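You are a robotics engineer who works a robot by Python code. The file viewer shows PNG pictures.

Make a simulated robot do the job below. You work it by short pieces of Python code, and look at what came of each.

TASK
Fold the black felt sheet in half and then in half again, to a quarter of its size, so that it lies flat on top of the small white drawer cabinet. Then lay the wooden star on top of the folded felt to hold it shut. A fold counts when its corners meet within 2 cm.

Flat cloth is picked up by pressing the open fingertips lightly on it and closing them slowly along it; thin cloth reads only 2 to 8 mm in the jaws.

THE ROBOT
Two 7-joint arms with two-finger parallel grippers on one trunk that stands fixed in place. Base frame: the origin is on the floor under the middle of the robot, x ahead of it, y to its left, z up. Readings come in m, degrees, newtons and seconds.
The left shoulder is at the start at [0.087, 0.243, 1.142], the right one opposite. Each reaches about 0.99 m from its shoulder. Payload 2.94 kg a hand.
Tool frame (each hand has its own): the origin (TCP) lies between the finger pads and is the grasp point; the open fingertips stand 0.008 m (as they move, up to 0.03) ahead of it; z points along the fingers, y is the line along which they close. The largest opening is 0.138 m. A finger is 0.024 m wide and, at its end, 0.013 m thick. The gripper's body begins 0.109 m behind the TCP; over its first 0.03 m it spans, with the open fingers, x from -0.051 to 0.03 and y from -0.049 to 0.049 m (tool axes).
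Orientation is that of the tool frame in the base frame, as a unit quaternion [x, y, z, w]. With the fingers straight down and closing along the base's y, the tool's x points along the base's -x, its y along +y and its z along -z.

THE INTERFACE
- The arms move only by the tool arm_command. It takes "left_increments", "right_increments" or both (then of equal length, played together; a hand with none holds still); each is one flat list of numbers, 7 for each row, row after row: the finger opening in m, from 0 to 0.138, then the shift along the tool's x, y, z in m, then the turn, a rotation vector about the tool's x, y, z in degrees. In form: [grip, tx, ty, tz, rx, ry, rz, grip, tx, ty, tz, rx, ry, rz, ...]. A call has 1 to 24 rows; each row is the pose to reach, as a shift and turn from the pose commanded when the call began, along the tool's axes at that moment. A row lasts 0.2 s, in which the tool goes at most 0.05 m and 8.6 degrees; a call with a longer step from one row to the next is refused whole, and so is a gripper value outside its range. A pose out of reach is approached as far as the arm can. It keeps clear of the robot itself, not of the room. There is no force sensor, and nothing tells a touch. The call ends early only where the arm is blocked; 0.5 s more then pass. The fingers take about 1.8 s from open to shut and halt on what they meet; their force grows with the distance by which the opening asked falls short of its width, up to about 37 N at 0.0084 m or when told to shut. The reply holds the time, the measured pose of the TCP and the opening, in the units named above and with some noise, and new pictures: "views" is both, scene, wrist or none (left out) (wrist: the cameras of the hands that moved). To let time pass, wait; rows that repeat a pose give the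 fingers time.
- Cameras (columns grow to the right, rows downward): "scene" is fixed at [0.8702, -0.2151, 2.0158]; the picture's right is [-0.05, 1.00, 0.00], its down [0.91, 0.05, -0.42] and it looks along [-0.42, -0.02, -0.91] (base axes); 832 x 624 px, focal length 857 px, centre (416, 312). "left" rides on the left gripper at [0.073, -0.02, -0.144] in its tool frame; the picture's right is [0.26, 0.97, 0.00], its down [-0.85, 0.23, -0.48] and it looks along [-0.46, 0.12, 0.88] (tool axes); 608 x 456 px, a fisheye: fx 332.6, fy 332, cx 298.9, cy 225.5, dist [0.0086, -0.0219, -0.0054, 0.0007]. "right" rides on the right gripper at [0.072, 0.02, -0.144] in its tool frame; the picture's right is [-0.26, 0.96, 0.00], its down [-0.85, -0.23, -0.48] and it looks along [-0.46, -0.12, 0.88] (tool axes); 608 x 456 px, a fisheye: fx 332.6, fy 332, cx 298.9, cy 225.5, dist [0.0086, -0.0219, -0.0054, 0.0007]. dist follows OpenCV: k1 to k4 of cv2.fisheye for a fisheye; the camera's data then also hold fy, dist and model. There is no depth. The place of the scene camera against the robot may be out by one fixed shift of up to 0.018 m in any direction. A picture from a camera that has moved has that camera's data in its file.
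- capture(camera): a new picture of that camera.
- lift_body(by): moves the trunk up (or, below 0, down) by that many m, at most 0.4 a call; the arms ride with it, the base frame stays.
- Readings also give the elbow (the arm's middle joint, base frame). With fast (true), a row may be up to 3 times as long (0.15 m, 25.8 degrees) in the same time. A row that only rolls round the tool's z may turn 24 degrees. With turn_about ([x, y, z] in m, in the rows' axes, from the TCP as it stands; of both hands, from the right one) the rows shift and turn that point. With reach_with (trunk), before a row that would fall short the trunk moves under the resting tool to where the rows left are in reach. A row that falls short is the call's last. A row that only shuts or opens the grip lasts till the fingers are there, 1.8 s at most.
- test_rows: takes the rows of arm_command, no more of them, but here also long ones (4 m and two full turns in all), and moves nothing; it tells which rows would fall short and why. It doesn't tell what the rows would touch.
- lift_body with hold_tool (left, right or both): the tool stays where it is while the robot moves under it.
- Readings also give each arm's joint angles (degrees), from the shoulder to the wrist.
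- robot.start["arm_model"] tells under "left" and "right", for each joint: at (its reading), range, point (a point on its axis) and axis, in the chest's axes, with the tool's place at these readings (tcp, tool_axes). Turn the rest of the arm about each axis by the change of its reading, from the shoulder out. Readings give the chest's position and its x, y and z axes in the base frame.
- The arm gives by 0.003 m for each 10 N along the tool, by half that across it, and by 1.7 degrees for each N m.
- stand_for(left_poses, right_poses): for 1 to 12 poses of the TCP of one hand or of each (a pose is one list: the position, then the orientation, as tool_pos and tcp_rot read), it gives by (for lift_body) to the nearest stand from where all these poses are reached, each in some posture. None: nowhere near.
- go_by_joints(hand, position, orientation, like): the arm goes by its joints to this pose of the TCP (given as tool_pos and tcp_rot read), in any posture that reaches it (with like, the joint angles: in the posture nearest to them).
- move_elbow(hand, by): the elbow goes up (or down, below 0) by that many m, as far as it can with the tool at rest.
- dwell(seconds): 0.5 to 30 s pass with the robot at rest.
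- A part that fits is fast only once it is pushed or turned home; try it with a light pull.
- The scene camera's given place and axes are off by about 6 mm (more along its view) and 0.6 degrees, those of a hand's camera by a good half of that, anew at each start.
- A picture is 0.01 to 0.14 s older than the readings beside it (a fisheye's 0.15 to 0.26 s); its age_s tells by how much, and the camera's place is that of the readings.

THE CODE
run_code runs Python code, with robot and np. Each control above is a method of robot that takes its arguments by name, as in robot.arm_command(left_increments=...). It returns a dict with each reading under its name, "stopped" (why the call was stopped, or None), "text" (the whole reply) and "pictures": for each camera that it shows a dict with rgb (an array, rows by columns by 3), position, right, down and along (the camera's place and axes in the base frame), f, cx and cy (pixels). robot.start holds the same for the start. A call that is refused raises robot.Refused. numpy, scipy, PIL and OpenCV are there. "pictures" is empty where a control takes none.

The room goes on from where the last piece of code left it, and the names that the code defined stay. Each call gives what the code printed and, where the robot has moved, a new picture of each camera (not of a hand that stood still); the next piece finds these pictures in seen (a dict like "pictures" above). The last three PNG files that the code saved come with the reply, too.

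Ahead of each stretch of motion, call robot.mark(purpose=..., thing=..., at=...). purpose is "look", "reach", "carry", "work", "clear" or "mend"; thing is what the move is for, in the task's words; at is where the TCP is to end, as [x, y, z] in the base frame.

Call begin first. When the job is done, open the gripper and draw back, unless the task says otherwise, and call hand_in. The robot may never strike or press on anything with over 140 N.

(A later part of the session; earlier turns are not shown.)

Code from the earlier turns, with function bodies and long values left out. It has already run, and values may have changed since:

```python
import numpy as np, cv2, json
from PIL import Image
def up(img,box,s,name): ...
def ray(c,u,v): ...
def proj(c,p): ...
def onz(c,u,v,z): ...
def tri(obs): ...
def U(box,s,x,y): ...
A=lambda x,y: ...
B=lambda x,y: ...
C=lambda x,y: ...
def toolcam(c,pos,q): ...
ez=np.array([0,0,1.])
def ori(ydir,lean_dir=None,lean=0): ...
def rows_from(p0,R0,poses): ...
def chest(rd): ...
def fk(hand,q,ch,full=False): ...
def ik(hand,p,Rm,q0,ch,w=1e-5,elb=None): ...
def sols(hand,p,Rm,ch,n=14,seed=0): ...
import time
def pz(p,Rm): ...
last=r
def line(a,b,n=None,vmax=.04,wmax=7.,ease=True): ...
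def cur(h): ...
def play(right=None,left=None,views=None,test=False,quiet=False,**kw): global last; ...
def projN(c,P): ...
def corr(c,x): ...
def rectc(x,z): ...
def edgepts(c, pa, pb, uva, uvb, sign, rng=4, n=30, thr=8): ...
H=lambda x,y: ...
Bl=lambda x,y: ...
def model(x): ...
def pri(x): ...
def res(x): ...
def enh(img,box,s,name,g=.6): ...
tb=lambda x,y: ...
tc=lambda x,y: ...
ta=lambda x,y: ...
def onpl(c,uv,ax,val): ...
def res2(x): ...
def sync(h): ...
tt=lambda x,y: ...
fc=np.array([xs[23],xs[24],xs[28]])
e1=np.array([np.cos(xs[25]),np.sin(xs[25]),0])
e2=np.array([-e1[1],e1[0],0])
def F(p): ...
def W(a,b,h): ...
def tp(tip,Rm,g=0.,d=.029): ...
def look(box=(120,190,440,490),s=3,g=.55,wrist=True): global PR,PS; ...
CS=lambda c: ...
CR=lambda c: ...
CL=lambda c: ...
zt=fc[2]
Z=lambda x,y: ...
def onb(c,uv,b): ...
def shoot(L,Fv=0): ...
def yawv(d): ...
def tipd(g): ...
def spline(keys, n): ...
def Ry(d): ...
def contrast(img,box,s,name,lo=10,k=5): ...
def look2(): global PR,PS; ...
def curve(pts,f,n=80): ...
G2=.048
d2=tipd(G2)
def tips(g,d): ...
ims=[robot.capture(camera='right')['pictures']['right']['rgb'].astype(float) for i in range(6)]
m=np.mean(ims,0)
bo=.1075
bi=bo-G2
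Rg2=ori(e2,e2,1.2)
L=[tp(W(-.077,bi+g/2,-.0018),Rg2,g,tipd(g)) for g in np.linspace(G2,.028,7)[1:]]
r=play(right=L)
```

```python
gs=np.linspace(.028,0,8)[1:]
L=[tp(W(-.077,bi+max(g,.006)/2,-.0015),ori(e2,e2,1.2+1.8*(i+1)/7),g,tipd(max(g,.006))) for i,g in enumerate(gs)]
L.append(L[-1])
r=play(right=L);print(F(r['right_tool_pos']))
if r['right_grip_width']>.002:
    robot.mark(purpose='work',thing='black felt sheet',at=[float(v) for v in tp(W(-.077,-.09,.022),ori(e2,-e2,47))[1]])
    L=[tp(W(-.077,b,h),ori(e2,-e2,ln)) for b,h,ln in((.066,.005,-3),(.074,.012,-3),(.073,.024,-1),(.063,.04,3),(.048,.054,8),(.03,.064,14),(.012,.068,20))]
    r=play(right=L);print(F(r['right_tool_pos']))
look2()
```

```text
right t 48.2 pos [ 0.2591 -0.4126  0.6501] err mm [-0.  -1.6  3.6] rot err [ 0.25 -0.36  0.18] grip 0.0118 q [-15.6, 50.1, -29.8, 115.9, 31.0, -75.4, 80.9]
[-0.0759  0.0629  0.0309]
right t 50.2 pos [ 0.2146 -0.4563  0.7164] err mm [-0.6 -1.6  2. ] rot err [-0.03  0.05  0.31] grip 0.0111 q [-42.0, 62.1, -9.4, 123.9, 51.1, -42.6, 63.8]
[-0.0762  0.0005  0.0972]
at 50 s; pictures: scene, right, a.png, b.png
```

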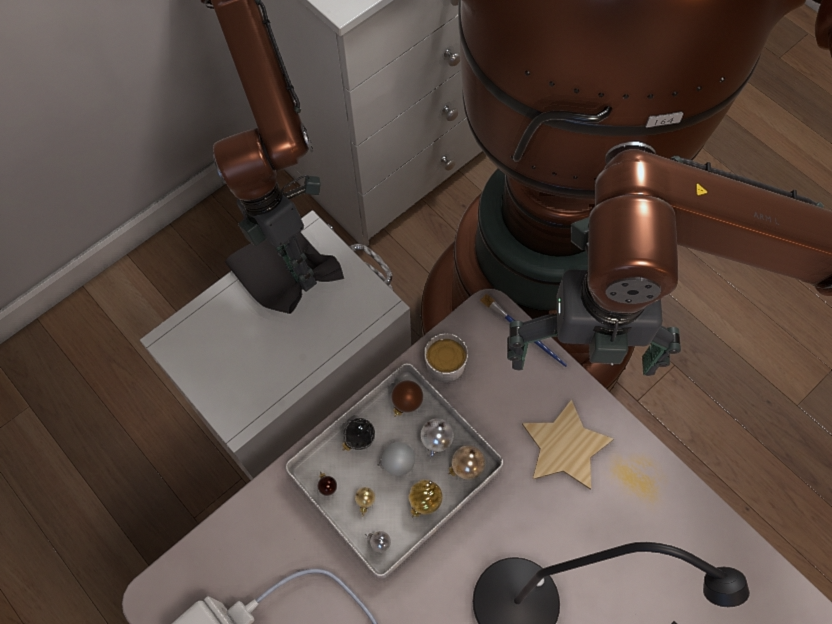

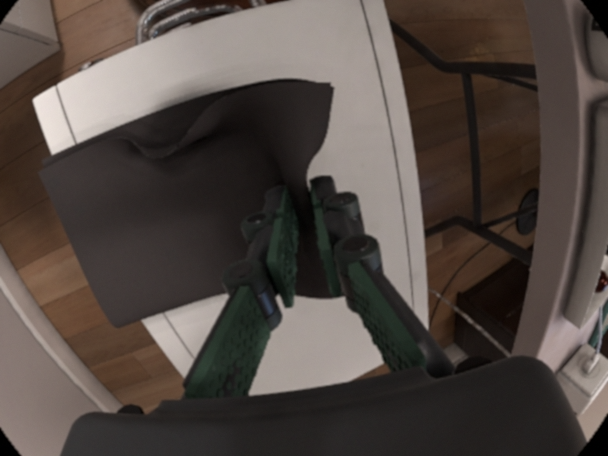

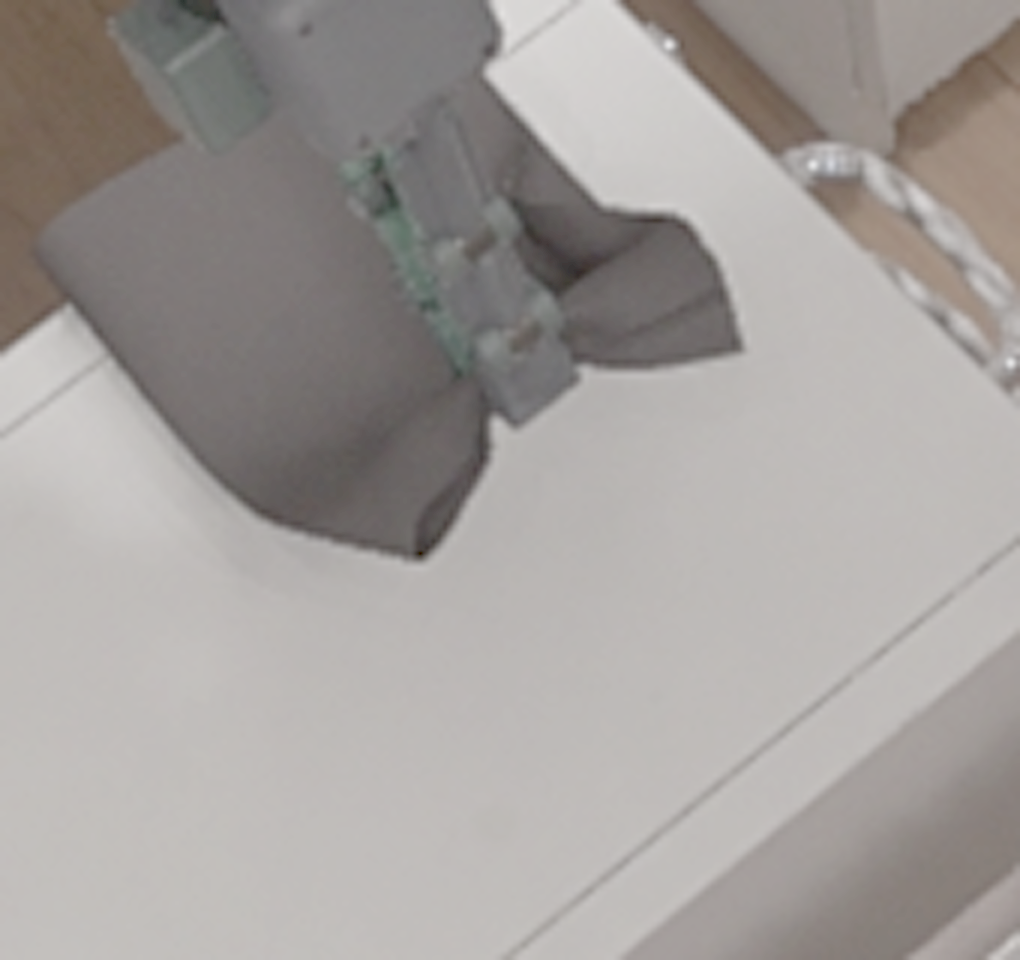

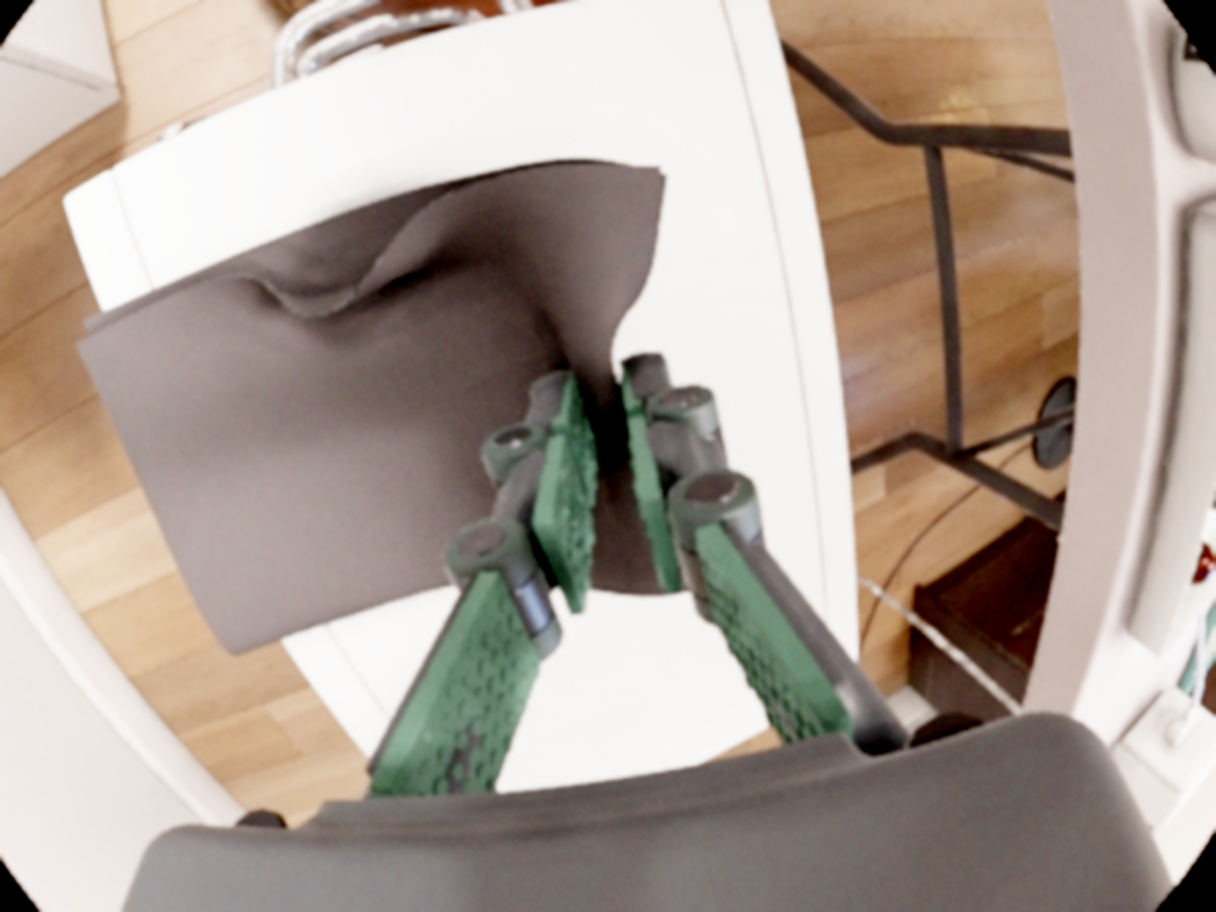

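```python
PSj,PRj=PS,PR
p,e=tri([(CS(PS),*Z(33,245)),(CR(PR),*H(235,655))]);print('spine R',F(p),e)
print('near R',[F(onz(CR(PR),*H(84,320),zt+h)) for h in(0,.005)],[F(onz(CR(PR),*H(77,347),zt+h)) for h in(.005,.012)])
p,e=tri([(CS(PS),*Z(742,350)),(CR(PR),*H(660,168))]);print('outer L corner',F(p),e)
p,e=tri([(CS(PS),*Z(720,290)),(CR(PR),*H(665,176))]);print('inner L corner',F(p),e)
def ona(c,uv,a):
    o,d=ray(c,*uv);return F(o+d*(a-(o-fc)@e1)/(d@e1))
for uv in[(33,245),(110,357),(190,455),(265,518),(340,540),(420,558)]: print('spine',ona(CS(PS),Z(*uv),-.003),ona(CS(PS),Z(*uv),-.012))
for uv in[(485,70),(545,140),(605,208),(680,216),(715,262)]: print('near',ona(CS(PS),Z(*uv),-.147))
for uv in[(235,655),(330,622),(445,585),(600,592),(680,590)]: print('spine w',ona(CR(PR),H(*uv),-.003),ona(CR(PR),H(*uv),-.012))
```

```text
spine R [-0.0076 -0.1573  0.0107] [np.float64(0.0012316838066186533), np.float64(0.0012316838066185802)]
near R [array([-0.1539, -0.1479,  0.    ]), array([-0.1538, -0.1454,  0.005 ])] [array([-0.1464, -0.1526,  0.005 ]), array([-0.1465, -0.149 ,  0.012 ])]
outer L corner [-0.1333  0.0422  0.0676] [np.float64(0.0019815878824604887), np.float64(0.001981587882460462)]
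inner L corner [-0.134   0.0331  0.0909] [np.float64(0.0010108874842050602), np.float64(0.0010108874842052135)]
spine [-0.003  -0.1424  0.0391] [-0.012  -0.1742 -0.0162]
spine [-0.003  -0.1154  0.0039] [-0.012  -0.1461 -0.0528]
spine [-0.003  -0.079  -0.0093] [-0.012  -0.1082 -0.0666]
spine [-0.003  -0.0344  0.0158] [-0.012  -0.0618 -0.0405]
spine [-0.003   0.0205  0.088 ] [-0.012  -0.0047  0.0347]
spine [-0.003   0.0742  0.1626] [-0.012   0.0512  0.1122]
near [-0.147  -0.108   0.0209]
near [-0.147  -0.0797  0.014 ]
near [-0.147  -0.0512  0.0088]
near [-0.147  -0.0062  0.0652]
near [-0.147   0.0089  0.0572]
spine w [-0.003  -0.1603  0.0027] [-0.012  -0.1524  0.0171]
spine w [-0.003  -0.1117  0.0052] [-0.012  -0.1068  0.0195]
spine w [-0.003  -0.0595  0.0112] [-0.012  -0.0578  0.025 ]
spine w [-0.003  -0.0066  0.0536] [-0.012  -0.0081  0.0649]
spine w [-0.003   0.0172  0.0703] [-0.012   0.0142  0.0805]
at 50 s; pictures: none, as the robot has not moved
```

```python
from scipy.optimize import minimize
def sim(path,Lg,mu,soft,Ltot=.187,n=19,state=None,plast=0):
    ds=Ltot/n;EI=Lg**3  # weight per length 1
    k=np.full(n,EI/ds);k[0]=EI/(soft+ds/2)
    if state is None: th=np.full(n,np.pi);xp=path[0][0]-ds*np.arange(1,n+1);N=np.full(n,ds)
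    else: th,xp,N=state
    out=[];kc=60.
    for b,h,ln in path:
        th0=np.radians(270+ln)
        for it in range(3):
            def E(th):
                c,s=np.cos(th)*ds,np.sin(th)*ds;x=b+np.cumsum(c);z=h+np.cumsum(s)
                d=np.diff(np.r_[th0,th]);pen=np.minimum(z,0);u=x-xp;sq=np.sqrt(u*u+1e-8)
                e=.5*k@d**2+ds*z.sum()+.5*kc*pen@pen+mu*N@sq
                gx=mu*N*u/sq;gz=ds+kc*pen
                Gx=np.cumsum(gx[::-1])[::-1];Gz=np.cumsum(gz[::-1])[::-1];m=k*d
                return e*1e3,1e3*(m-np.r_[m[1:],0]-Gx*s+Gz*c)
            th=minimize(E,th,jac=True,method='BFGS',options=dict(maxiter=120,gtol=1e-4)).x
            z=h+np.cumsum(np.sin(th)*ds);N=.4*N+.6*-kc*np.minimum(z,0)
        xp=b+np.cumsum(np.cos(th)*ds);out.append((np.r_[b,xp],np.r_[h,z]))
    return out,(th,xp,N)
def dens(keys,step=.006):
    o=[keys[0]]
    for a,b in zip(keys,keys[1:]):
        a,b=np.array(a,float),np.array(b,float);m=int(max(np.hypot(*(b-a)[:2])/step,abs(b[2]-a[2])/4,1))
        o+=[tuple(a+(b-a)*(i+1)/m) for i in range(m)]
    return o
done=[(.06,.001,-3),(.066,.005,-3),(.074,.012,-3),(.073,.024,-1),(.063,.04,3),(.048,.054,8),(.03,.064,14),(.012,.069,20)]
t=time.time();ST={}
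for Lg,mu,soft in((.05,.3,.1),(.06,.4,.1),(.06,.4,.2),(.07,.5,.15),(.075,.7,.2),(.05,.3,.3)):
    o,st=sim(dens(done),Lg,mu,soft);ST[(Lg,mu,soft)]=st
    x,z=o[-1];print(Lg,mu,soft,'end',x[-1].round(3),'shape',[(round(a,3),round(c,3)) for a,c in zip(x[2:13:2].tolist(),z[2:13:2].tolist())])
print(time.time()-t)
```

```text
0.05 0.3 0.1 end -0.126 shape [(0.012, 0.049), (0.009, 0.03), (-0.002, 0.014), (-0.019, 0.003), (-0.038, -0.0), (-0.058, -0.001)]
0.06 0.4 0.1 end -0.131 shape [(0.01, 0.049), (0.004, 0.031), (-0.007, 0.015), (-0.024, 0.004), (-0.043, -0.0), (-0.062, -0.001)]
0.06 0.4 0.2 end -0.135 shape [(0.008, 0.05), (0.001, 0.031), (-0.011, 0.016), (-0.028, 0.005), (-0.047, 0.0), (-0.066, -0.001)]
0.07 0.5 0.15 end -0.138 shape [(0.007, 0.05), (-0.002, 0.032), (-0.014, 0.017), (-0.031, 0.007), (-0.05, 0.001), (-0.069, -0.001)]
0.075 0.7 0.2 end -0.124 shape [(0.013, 0.049), (0.01, 0.03), (0.0, 0.013), (-0.016, 0.003), (-0.036, -0.001), (-0.055, -0.001)]
0.05 0.3 0.3 end -0.13 shape [(0.01, 0.049), (0.005, 0.03), (-0.006, 0.014), (-0.023, 0.004), (-0.042, -0.0), (-0.061, -0.001)]
4.013464450836182
at 50 s; pictures: none, as the robot has not moved
```

```python
import matplotlib
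```

```text
Traceback (most recent call last):
  File "code49", line 2, in <module>
    import matplotlib
ModuleNotFoundError: No module named 'matplotlib'
at 50 s; pictures: none, as the robot has not moved
```

```python
t=time.time();ST={}
pars=[(.06,.3,.5,.19),(.07,.4,.6,.19),(.08,.5,.5,.19),(.06,.25,.25,.197),(.09,.5,.3,.195)]
for Lg,mu,soft,Lt in pars:
    o,st=sim(dens(done),Lg,mu,soft,Lt);ST[(Lg,mu,soft,Lt)]=st
    x,z=o[-1];print(Lg,mu,soft,'end',x[-1].round(3),'shape',[(round(a,3),round(c,3)) for a,c in zip(x[2:13:2].tolist(),z[2:13:2].tolist())])
s0=done[-1]
cands={'arc':[s0,(-.02,.066,30),(-.06,.045,42),(-.09,.022,47)],
'lean first':[s0,(.03,.07,55),(.025,.045,58),(-.01,.033,58),(-.06,.025,55)],
'back, low':[s0,(.07,.06,40),(.075,.035,58),(.03,.03,58),(-.03,.025,55)],
'back, mid':[s0,(.06,.075,55),(.04,.055,60),(0,.04,60),(-.05,.025,55)]}
img=np.full((len(pars)*170,len(cands)*340,3),255,np.uint8)
for i,p in enumerate(pars):
    for j,(n,k) in enumerate(cands.items()):
        o,st=sim(dens(k),p[0],p[1],p[2],p[3],state=ST[p])
        for x,z in o[::4]+[o[-1]]:
            cv2.polylines(img,[np.c_[j*340+230+x*1000,i*170+150-z*1000].astype(np.int32)],False,(200,0,0) if x is o[-1][0] else (0,0,0),1,cv2.LINE_AA)
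        cv2.putText(img,f'{n} {p}',(j*340+5,i*170+20),0,.45,(0,0,200));cv2.putText(img,f'end {o[-1][0][-1]:.3f}',(j*340+5,i*170+40),0,.45,(0,0,200))
Image.fromarray(img).save('a.png');print(time.time()-t)
```

```text
0.06 0.3 0.5 end -0.145 shape [(0.004, 0.051), (-0.006, 0.033), (-0.019, 0.018), (-0.036, 0.008), (-0.055, 0.002), (-0.075, -0.0)]
0.07 0.4 0.6 end -0.148 shape [(0.002, 0.051), (-0.009, 0.035), (-0.023, 0.021), (-0.04, 0.01), (-0.059, 0.003), (-0.078, 0.0)]
0.08 0.5 0.5 end -0.151 shape [(0.001, 0.052), (-0.011, 0.037), (-0.026, 0.023), (-0.043, 0.012), (-0.061, 0.005), (-0.081, 0.001)]
0.06 0.25 0.25 end -0.151 shape [(0.004, 0.05), (-0.006, 0.032), (-0.02, 0.017), (-0.038, 0.006), (-0.058, 0.001), (-0.079, -0.001)]
0.09 0.5 0.3 end -0.157 shape [(0.0, 0.052), (-0.013, 0.037), (-0.029, 0.023), (-0.046, 0.013), (-0.066, 0.006), (-0.086, 0.001)]
24.65552043914795
at 50 s; pictures: a.png
```

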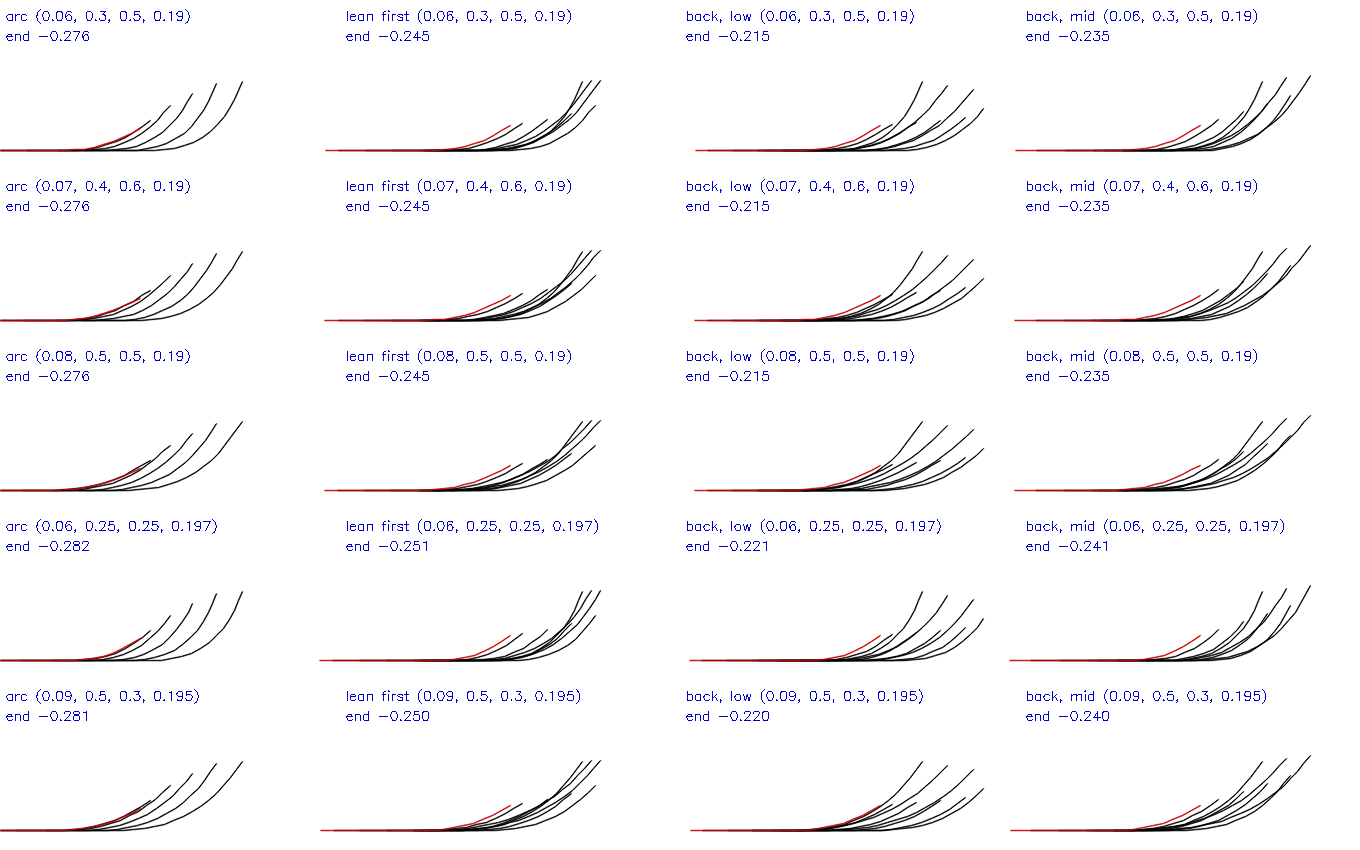

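```python
t=time.time();ST={}
def sh(k,al): return [(b,h,l-(90-al)) for b,h,l in k]
pars=[(.05,.3,.05,.19,35),(.06,.5,.06,.19,35),(.06,.5,.12,.19,40),(.07,.5,.08,.19,30),(.055,.4,.2,.19,45)]
for Lg,mu,soft,Lt,al in pars:
    o,st=sim(dens(sh(done,al)),Lg,mu,soft,Lt);ST[(Lg,mu,soft,Lt,al)]=st
    x,z=o[-1];print(Lg,mu,soft,al,'end',x[-1].round(3),'shape',[(round(a,3),round(c,3)) for a,c in zip(x[2:13:2].tolist(),z[2:13:2].tolist())])
cands={'75':[s0,(.07,.085,60),(.05,.09,75),(0,.08,75),(-.05,.05,75)],
'90':[s0,(.07,.085,65),(.05,.09,90),(0,.08,90),(-.05,.05,85)],
'105':[s0,(.07,.085,70),(.05,.1,105),(0,.09,105),(-.05,.06,95)],
'105hi':[s0,(.07,.11,70),(.05,.12,105),(-.01,.1,105),(-.05,.06,95)]}
img=np.full((len(pars)*170,len(cands)*340,3),255,np.uint8)
for i,p in enumerate(pars):
    for j,(n,k) in enumerate(cands.items()):
        o,st=sim(dens(sh(k,p[4])),p[0],p[1],p[2],p[3],state=ST[p])
        for x,z in o[::6]+[o[-1]]:
            cv2.polylines(img,[np.c_[j*340+230+x*1000,i*170+160-z*1000].astype(np.int32)],False,(200,0,0) if x is o[-1][0] else (0,0,0),1,cv2.LINE_AA)
        cv2.putText(img,f'{n} {p}',(j*340+5,i*170+20),0,.45,(0,0,200));cv2.putText(img,f'end {o[-1][0][-1]:.3f}',(j*340+5,i*170+40),0,.45,(0,0,200))
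Image.fromarray(img).save('a.png');print(time.time()-t)
```

```text
0.05 0.3 0.05 35 end -0.142 shape [(0.005, 0.05), (-0.003, 0.032), (-0.016, 0.016), (-0.032, 0.005), (-0.052, 0.0), (-0.072, -0.001)]
0.06 0.5 0.06 35 end -0.143 shape [(0.005, 0.05), (-0.004, 0.033), (-0.017, 0.017), (-0.034, 0.006), (-0.053, 0.001), (-0.073, -0.001)]
0.06 0.5 0.12 40 end -0.139 shape [(0.007, 0.05), (-0.001, 0.031), (-0.013, 0.015), (-0.03, 0.005), (-0.049, -0.0), (-0.069, -0.001)]
0.07 0.5 0.08 30 end -0.15 shape [(0.001, 0.052), (-0.011, 0.036), (-0.025, 0.022), (-0.042, 0.011), (-0.06, 0.004), (-0.08, 0.0)]
0.055 0.4 0.2 45 end -0.137 shape [(0.008, 0.049), (0.001, 0.031), (-0.011, 0.015), (-0.027, 0.004), (-0.047, -0.0), (-0.067, -0.001)]
24.204763889312744
at 50 s; pictures: a.png
```

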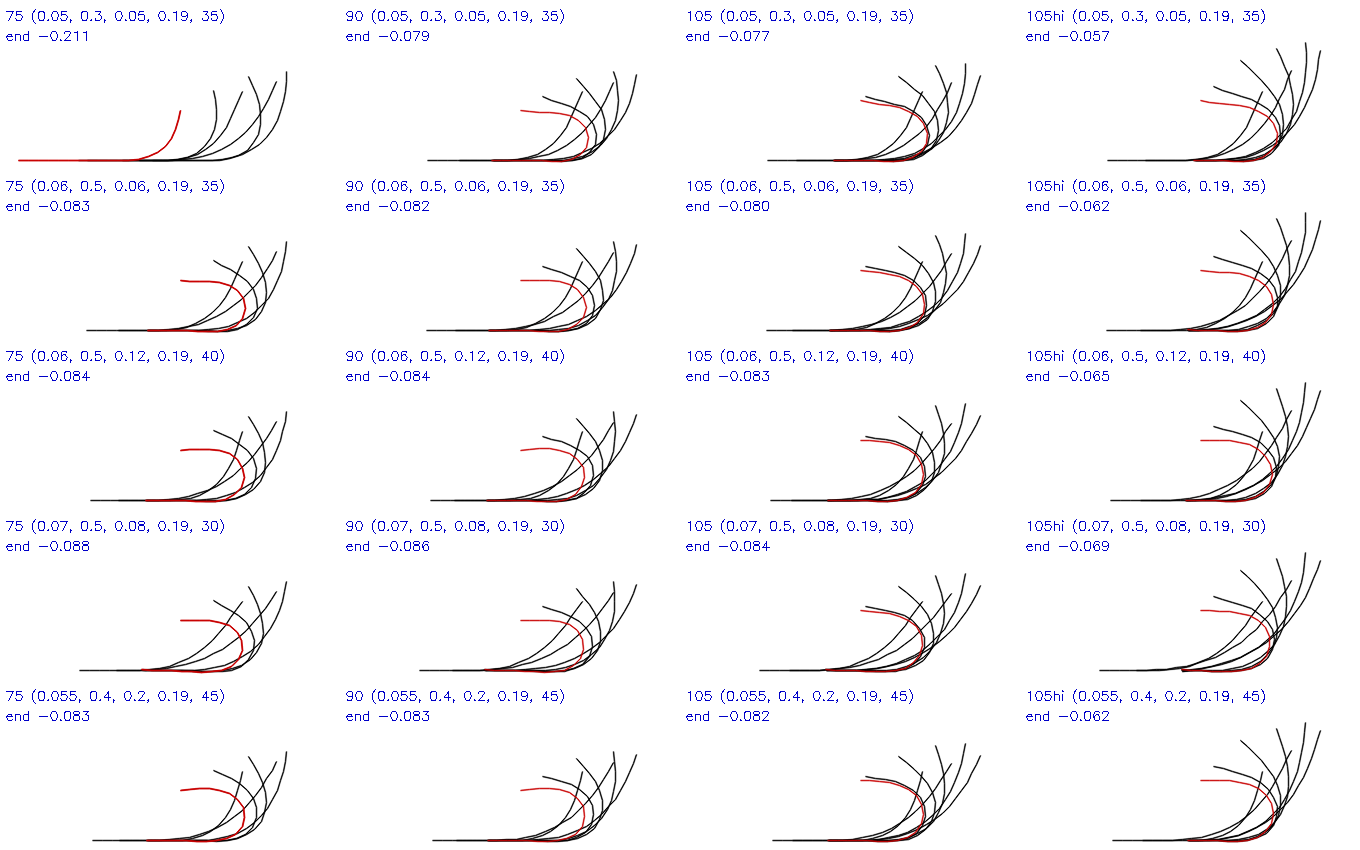

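```python
def P2(b,h,ln,g=0.,a=-.077): return tp(W(a,b,h),ori(e2,-e2,ln),g)
path=[P2(.045,.078,40),P2(.07,.085,65),P2(.055,.09,88),P2(0,.08,88),P2(-.04,.055,82),P2(-.06,.035,70)]
print(play(right=path,test=True))
ch=chest(last);q=np.array(last['right_joint angles'])
for g,p,Rm in path:
    q,e=ik('right',p,Rm,q,ch);P,O,pts=fk('right',q,ch,True);print(q.round(0),round(e,4),'elbow',pts[3],'wrist',pts[5])
print(robot.stand_for(right_poses=[pz(p,r) for g,p,r in path])['text'])
for dz in(-.05,-.1,-.15,-.2): print(dz,play(right=[(g,p-ez*dz,r) for g,p,r in path],test=True)[:160])
```

```text
every row is in reach
[-44.  53.   0. 117.  84. -36.  28.] 0.0 elbow [-0.1745 -0.5296  1.127 ] wrist [ 0.1152 -0.554   0.9163]
[-36.  33.  16.  97. 115. -60. -11.] 0.0 elbow [-0.1771 -0.4443  1.0292] wrist [ 0.0794 -0.5894  0.825 ]
[-24.  27.  25.  65. 129. -90. -31.] 0.0 elbow [-0.1076 -0.4229  0.9738] wrist [ 0.0499 -0.6188  0.7191]
[-21.  30.  27.  52. 129. -98. -36.] 0.0 elbow [-0.0883 -0.4453  0.9796] wrist [ 0.0109 -0.6575  0.7091]
[-20.  33.  27.  44. 126. -99. -40.] 0.0 elbow [-0.079  -0.4628  0.9883] wrist [-0.0157 -0.6838  0.7139]
[-27.  34.  25.  59. 121. -86. -34.] 0.0 elbow [-0.1255 -0.4585  1.0062] wrist [-0.0196 -0.6878  0.752 ]
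by: -0.2
-0.05 every row is in reach
-0.1 every row is in reach
-0.15 every row is in reach
-0.2 every row is in reach
at 50 s; pictures: scene
```

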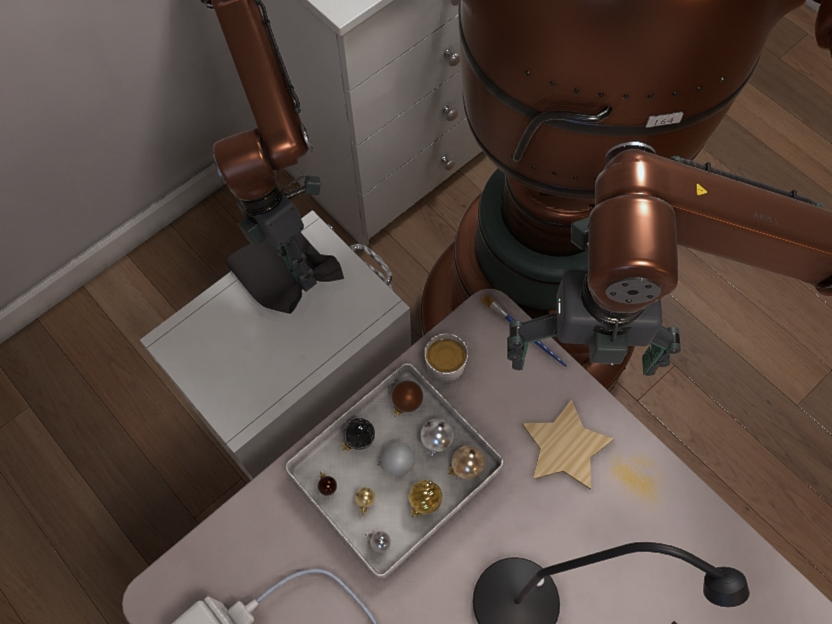

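```python
robot.mark(purpose='work',thing='black felt sheet',at=[float(v) for v in P2(-.05,.035,70)[1]])
L=spline([cur('right'),P2(.045,.076,38),P2(.068,.084,62),P2(.05,.088,86)],None);print(len(L))
r=play(right=L);print(F(r['right_tool_pos']))
look2()
```

```text
11
right t 52.9 pos [ 0.227  -0.4424  0.7091] err mm [-1.7 -1.1 -0.1] rot err [-0.18  0.08 -0.01] grip 0.0043 q [-26.1, 33.1, 15.0, 65.6, 138.2, -83.5, -35.0]
[-0.0774  0.0191  0.0899]
at 53 s; pictures: scene, right, a.png, b.png
```

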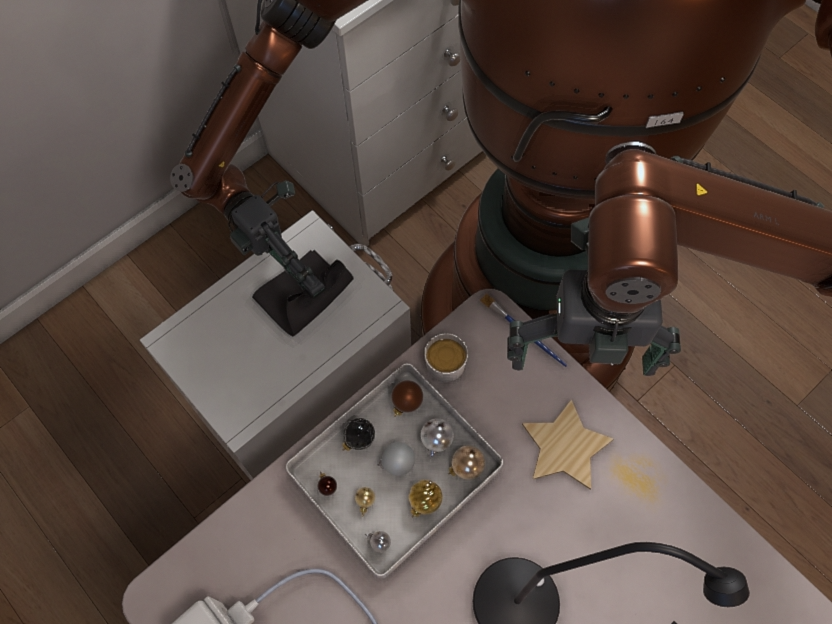

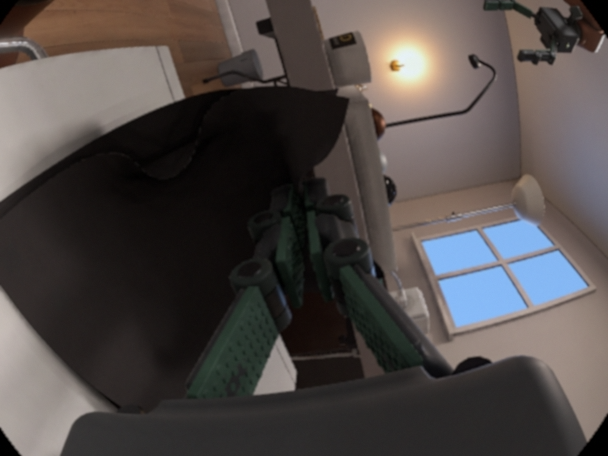

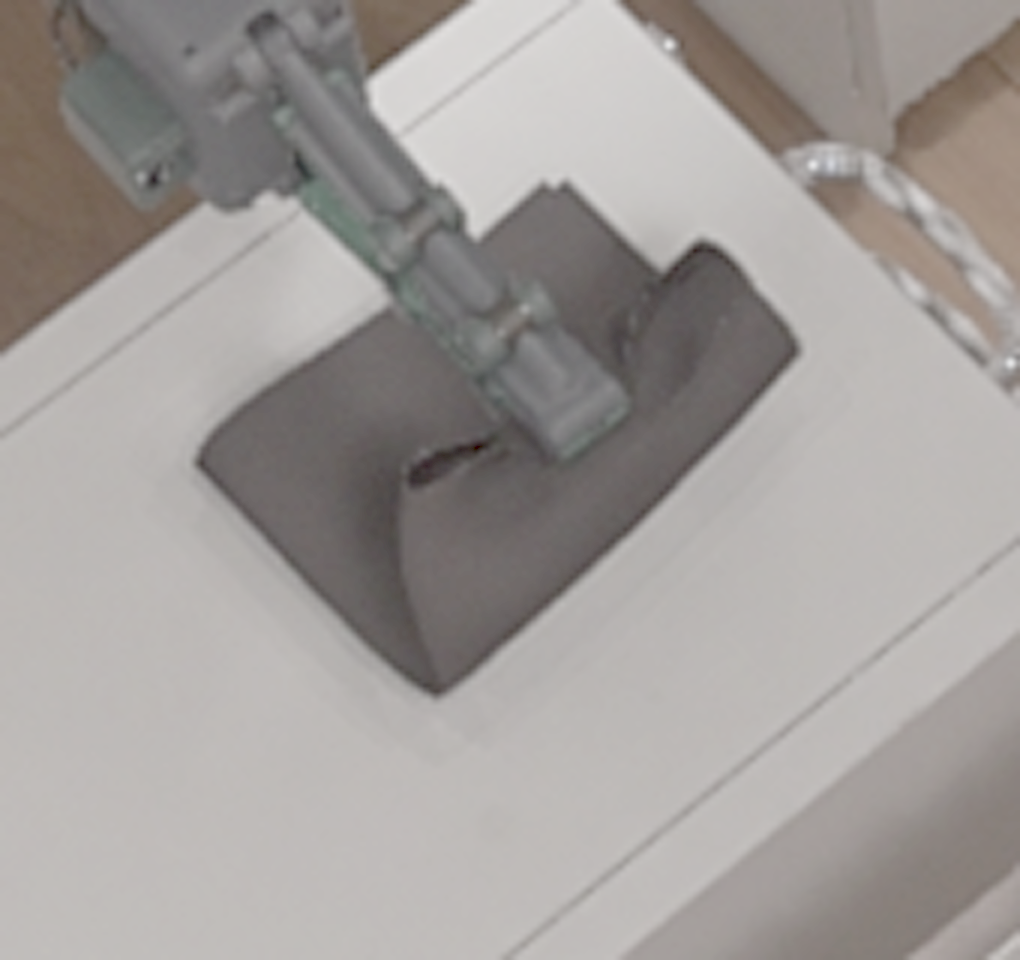

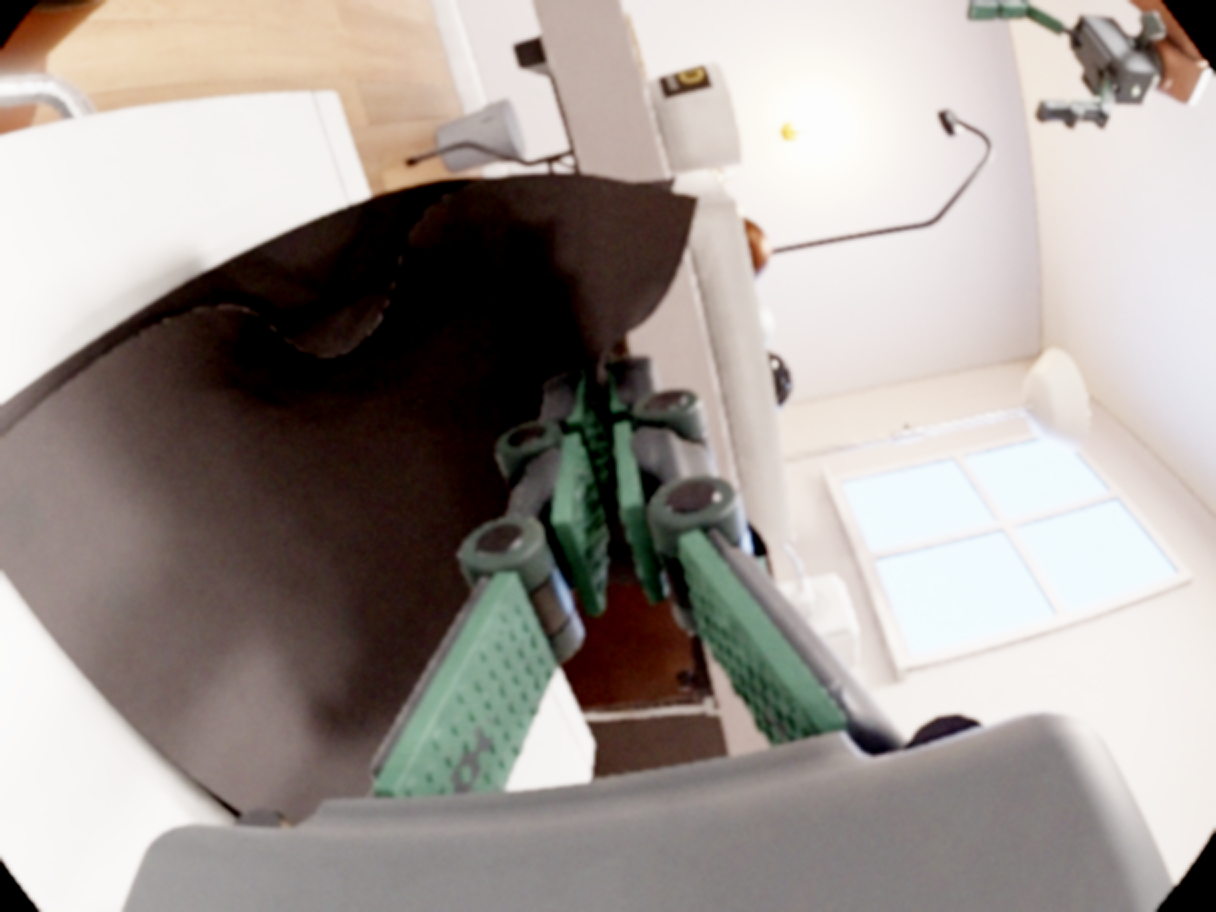

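```python
PSk,PRk=PS,PR
print('base R corners',F(onz(CS(PS),*Z(566,180),zt+.002)),F(onz(CS(PS),*Z(545,183),zt+.006)),'spine',F(onz(CS(PS),*Z(195,463),zt+.008)))
for h in(.03,.045,.06): print('belly',F(onz(CS(PS),*Z(437,697),zt+h)),F(onz(CS(PS),*Z(800,350),zt+h)))
for uv in[(700,240),(715,245)]:
  for w in[(675,179),(696,199)]:
    p,e=tri([(CS(PS),*Z(*uv)),(CR(PR),*H(*w))]);print('top corner',F(p),e[0])
for h in(.09,.11,.13): print('spine top',F(onz(CS(PS),*Z(408,485),zt+h)))
```

```text
base R corners [-0.146  -0.0704  0.002 ] [-0.1395 -0.072   0.006 ] spine [ 0.0002 -0.067   0.008 ]
belly [-0.0027  0.0519  0.03  ] [-0.1542  0.0363  0.03  ]
belly [-0.0002  0.0584  0.045 ] [-0.1501  0.0429  0.045 ]
belly [0.0022 0.0648 0.06  ] [-0.1461  0.0495  0.06  ]
top corner [-0.1344  0.0298  0.1192] 0.002802896498332318
top corner [-0.1309  0.0317  0.1233] 0.0004864086288003809
top corner [-0.1352  0.034   0.1195] 0.0015706091708979904
top corner [-0.1316  0.036   0.1237] 0.0008035633040381598
spine top [-0.0276  0.0208  0.09  ]
spine top [-0.0239  0.0303  0.11  ]
spine top [-0.0201  0.0397  0.13  ]
at 53 s; pictures: none, as the robot has not moved
```

```python
done2=done+[(.045,.076,38),(.068,.084,62),(.048,.088,86)]
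keys=[(.048,.088,86),(.012,.078,86),(-.02,.056,78),(-.036,.036,62),(-.04,.024,45)]
for p in pars[:4]:
    o,st=sim(dens(sh(done2[len(done)-1:],p[4])),p[0],p[1],p[2],p[3],state=ST[p]);e0=o[-1][0][-1]
    o,st=sim(dens(sh(keys+[(-.04,.015,10)],p[4])),p[0],p[1],p[2],p[3],state=st)
    print(p,round(e0,3),[round(float(x[-1]),3) for x,z in o[::6]],'apex',o[-1][0].max().round(3),'height',o[-1][1].max().round(3))
L=spline([cur('right')]+[P2(*k) for k in keys[1:]],None);print(len(L),play(right=L,test=True))
```

```text
(0.05, 0.3, 0.05, 0.19, 35) -0.08 [-0.08, -0.081, -0.082, -0.082, -0.082] apex 0.024 height 0.03
(0.06, 0.5, 0.06, 0.19, 35) -0.084 [-0.084, -0.085, -0.085, -0.085, -0.085] apex 0.022 height 0.031
(0.06, 0.5, 0.12, 0.19, 40) -0.086 [-0.086, -0.086, -0.087, -0.087, -0.086] apex 0.02 height 0.034
(0.07, 0.5, 0.08, 0.19, 30) -0.088 [-0.088, -0.089, -0.089, -0.089, -0.089] apex 0.02 height 0.031
8 every row is in reach
at 53 s; pictures: scene
```

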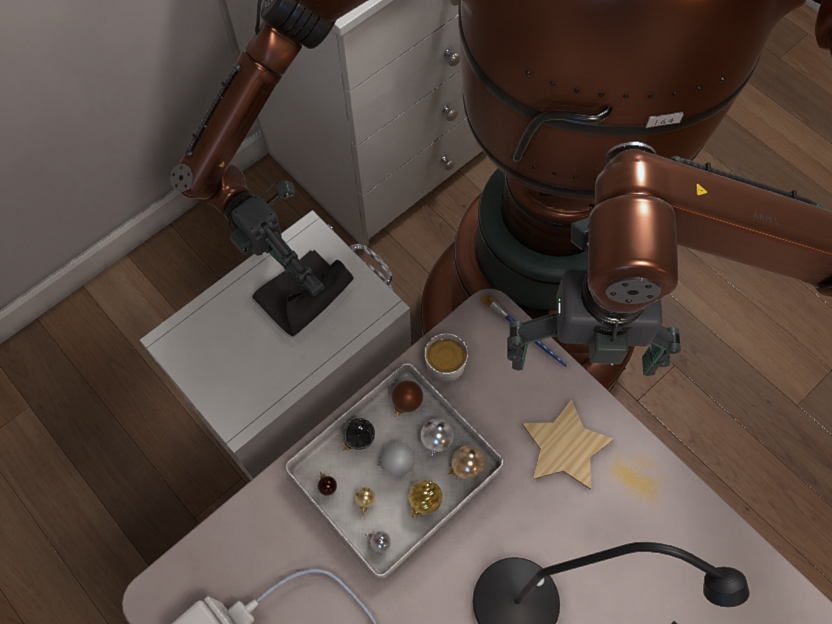

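```python
keys=[(.012,.078,86),(-.018,.057,79),(-.033,.038,67),(-.038,.027,57)]
L=spline([cur('right')]+[P2(*k) for k in keys],8)
r=play(right=L);print(F(r['right_tool_pos']))
look2()
```

```text
right t 54.8 pos [ 0.1697 -0.4997  0.6627] err mm [0.2 0.3 0.7] rot err [-0.14  0.04  0.38] grip 0.0043 q [-37.3, 43.3, 9.5, 81.1, 125.4, -59.8, -24.7]
[-0.0771 -0.0619  0.0435]
at 55 s; pictures: scene, right, a.png, b.png
```

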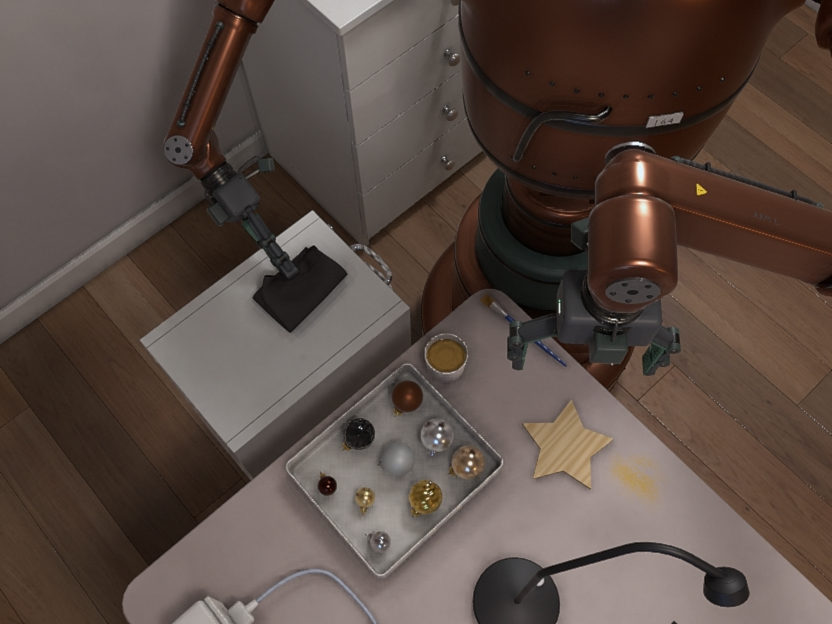

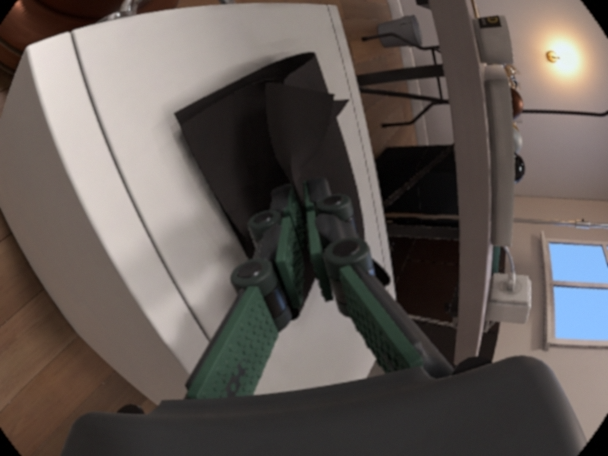

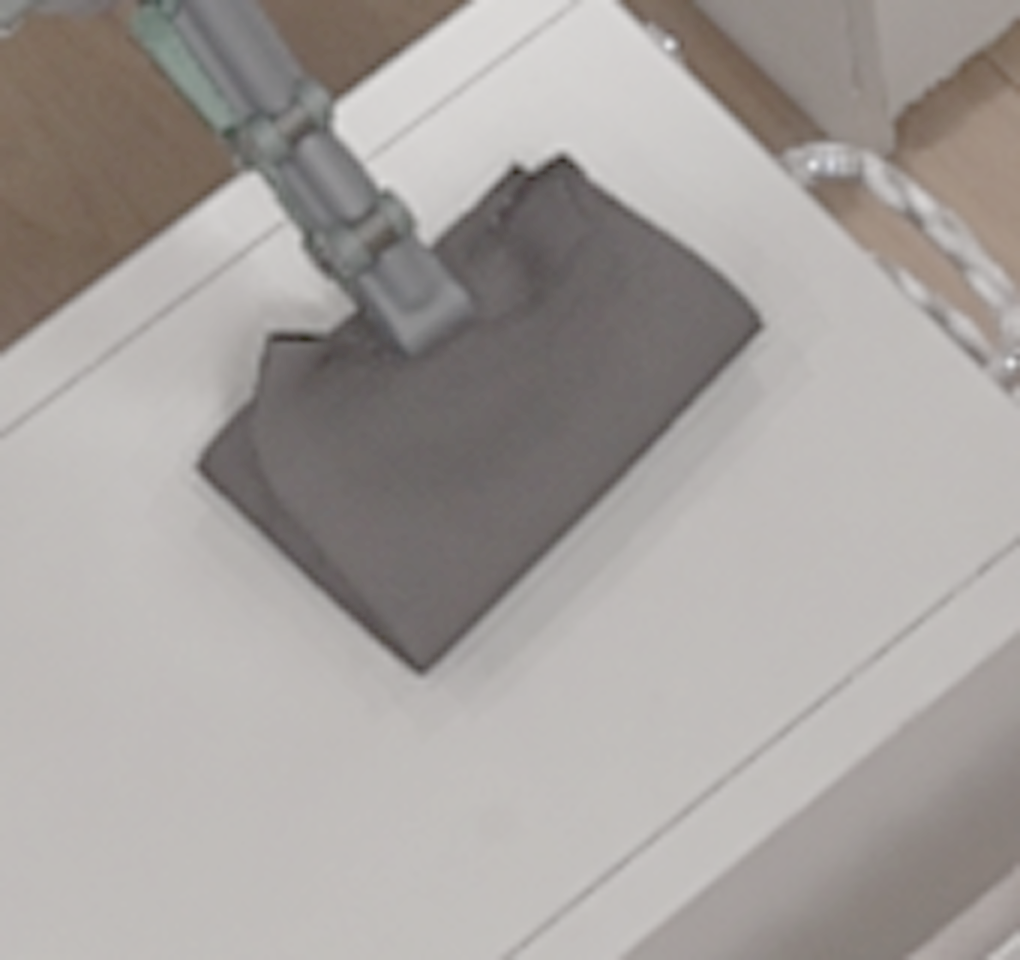

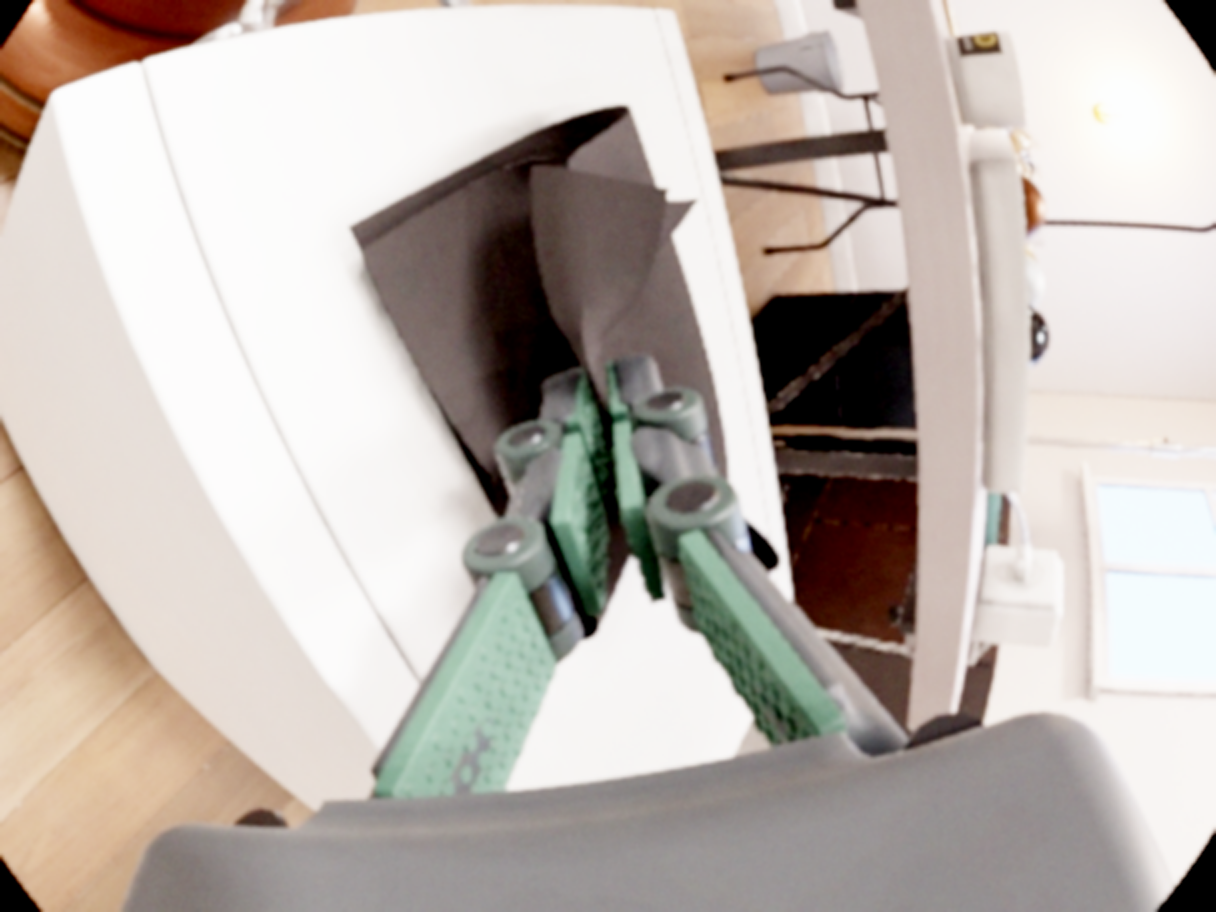

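```python
PSl,PRl=PS,PR
print('base near corner',F(onz(CR(PR),*H(350,228),zt+.001)),'inner',F(onz(CR(PR),*H(362,248),zt+.005)),'scene',F(onz(CS(PS),*Z(518,165),zt+.005)))
print('base edge',[F(onz(CR(PR),*H(*uv),zt+.002)) for uv in[(430,385),(505,515)]],'spine R',F(onz(CS(PS),*Z(195,465),zt+.008)))
print('base near edge',[F(onz(CR(PR),*H(*uv),zt+.001)) for uv in[(440,183),(540,130)]])
for h in(.015,.025): print('apex',F(onz(CS(PS),*Z(421,676),zt+h)),F(onz(CS(PS),*Z(590,500),zt+h)),F(onz(CS(PS),*Z(763,325),zt+h)))
p,e=tri([(CS(PS),*Z(750,305)),(CR(PR),*H(628,107))]);print('crest near',F(p),e[0])
for w in[(694,200),(666,189)]:
    for uv in[(560,157),(575,170),(590,200)]:
        p,e=tri([(CS(PS),*Z(*uv)),(CR(PR),*H(*w))]);print('ear',w,uv,F(p),round(e[0],4))
for h in(.03,.045,.06): print('spine ear',F(onz(CS(PS),*Z(270,335),zt+h)))
ims=[robot.capture(camera='right')['pictures']['right']['rgb'].astype(float) for i in range(3)]
contrast(np.mean(ims,0),(160,30,400,270),4,'b.png',lo=5,k=6)
ims=[robot.capture(camera='scene')['pictures']['scene']['rgb'].astype(float) for i in range(3)]
contrast(np.mean(ims,0),(245,235,360,340),9,'a.png',lo=15,k=6)
```

```text
base near corner [-0.1464 -0.0796  0.001 ] inner [-0.1409 -0.0809  0.005 ] scene [-0.1375 -0.0831  0.005 ]
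base edge [array([-0.1012, -0.0739,  0.002 ]), array([-0.0547, -0.0661,  0.002 ])] spine R [ 0.0006 -0.0665  0.008 ]
base near edge [array([-0.1492, -0.0474,  0.001 ]), array([-0.156 ,  0.0003,  0.001 ])]
apex [-0.0058  0.037   0.015 ] [-0.0791  0.0259  0.015 ] [-0.1554  0.0156  0.015 ]
apex [-0.0042  0.0414  0.025 ] [-0.077   0.0304  0.025 ] [-0.1527  0.0201  0.025 ]
crest near [-0.1549  0.013   0.0266] 0.0011157709844980908
ear (694, 200) (560, 157) [-0.1314 -0.0429  0.0706] 0.0003
ear (694, 200) (575, 170) [-0.1316 -0.0378  0.0682] 0.0013
ear (694, 200) (590, 200) [-0.1301 -0.0292  0.0636] 0.001
ear (666, 189) (560, 157) [-0.1339 -0.0453  0.0655] 0.0008
ear (666, 189) (575, 170) [-0.1342 -0.0403  0.0629] 0.0001
ear (666, 189) (590, 200) [-0.1328 -0.0318  0.058 ] 0.0003
spine ear [-0.0391 -0.0748  0.03  ]
spine ear [-0.0363 -0.067   0.045 ]
spine ear [-0.0335 -0.0592  0.06  ]
at 55 s; pictures: b.png, a.png
```

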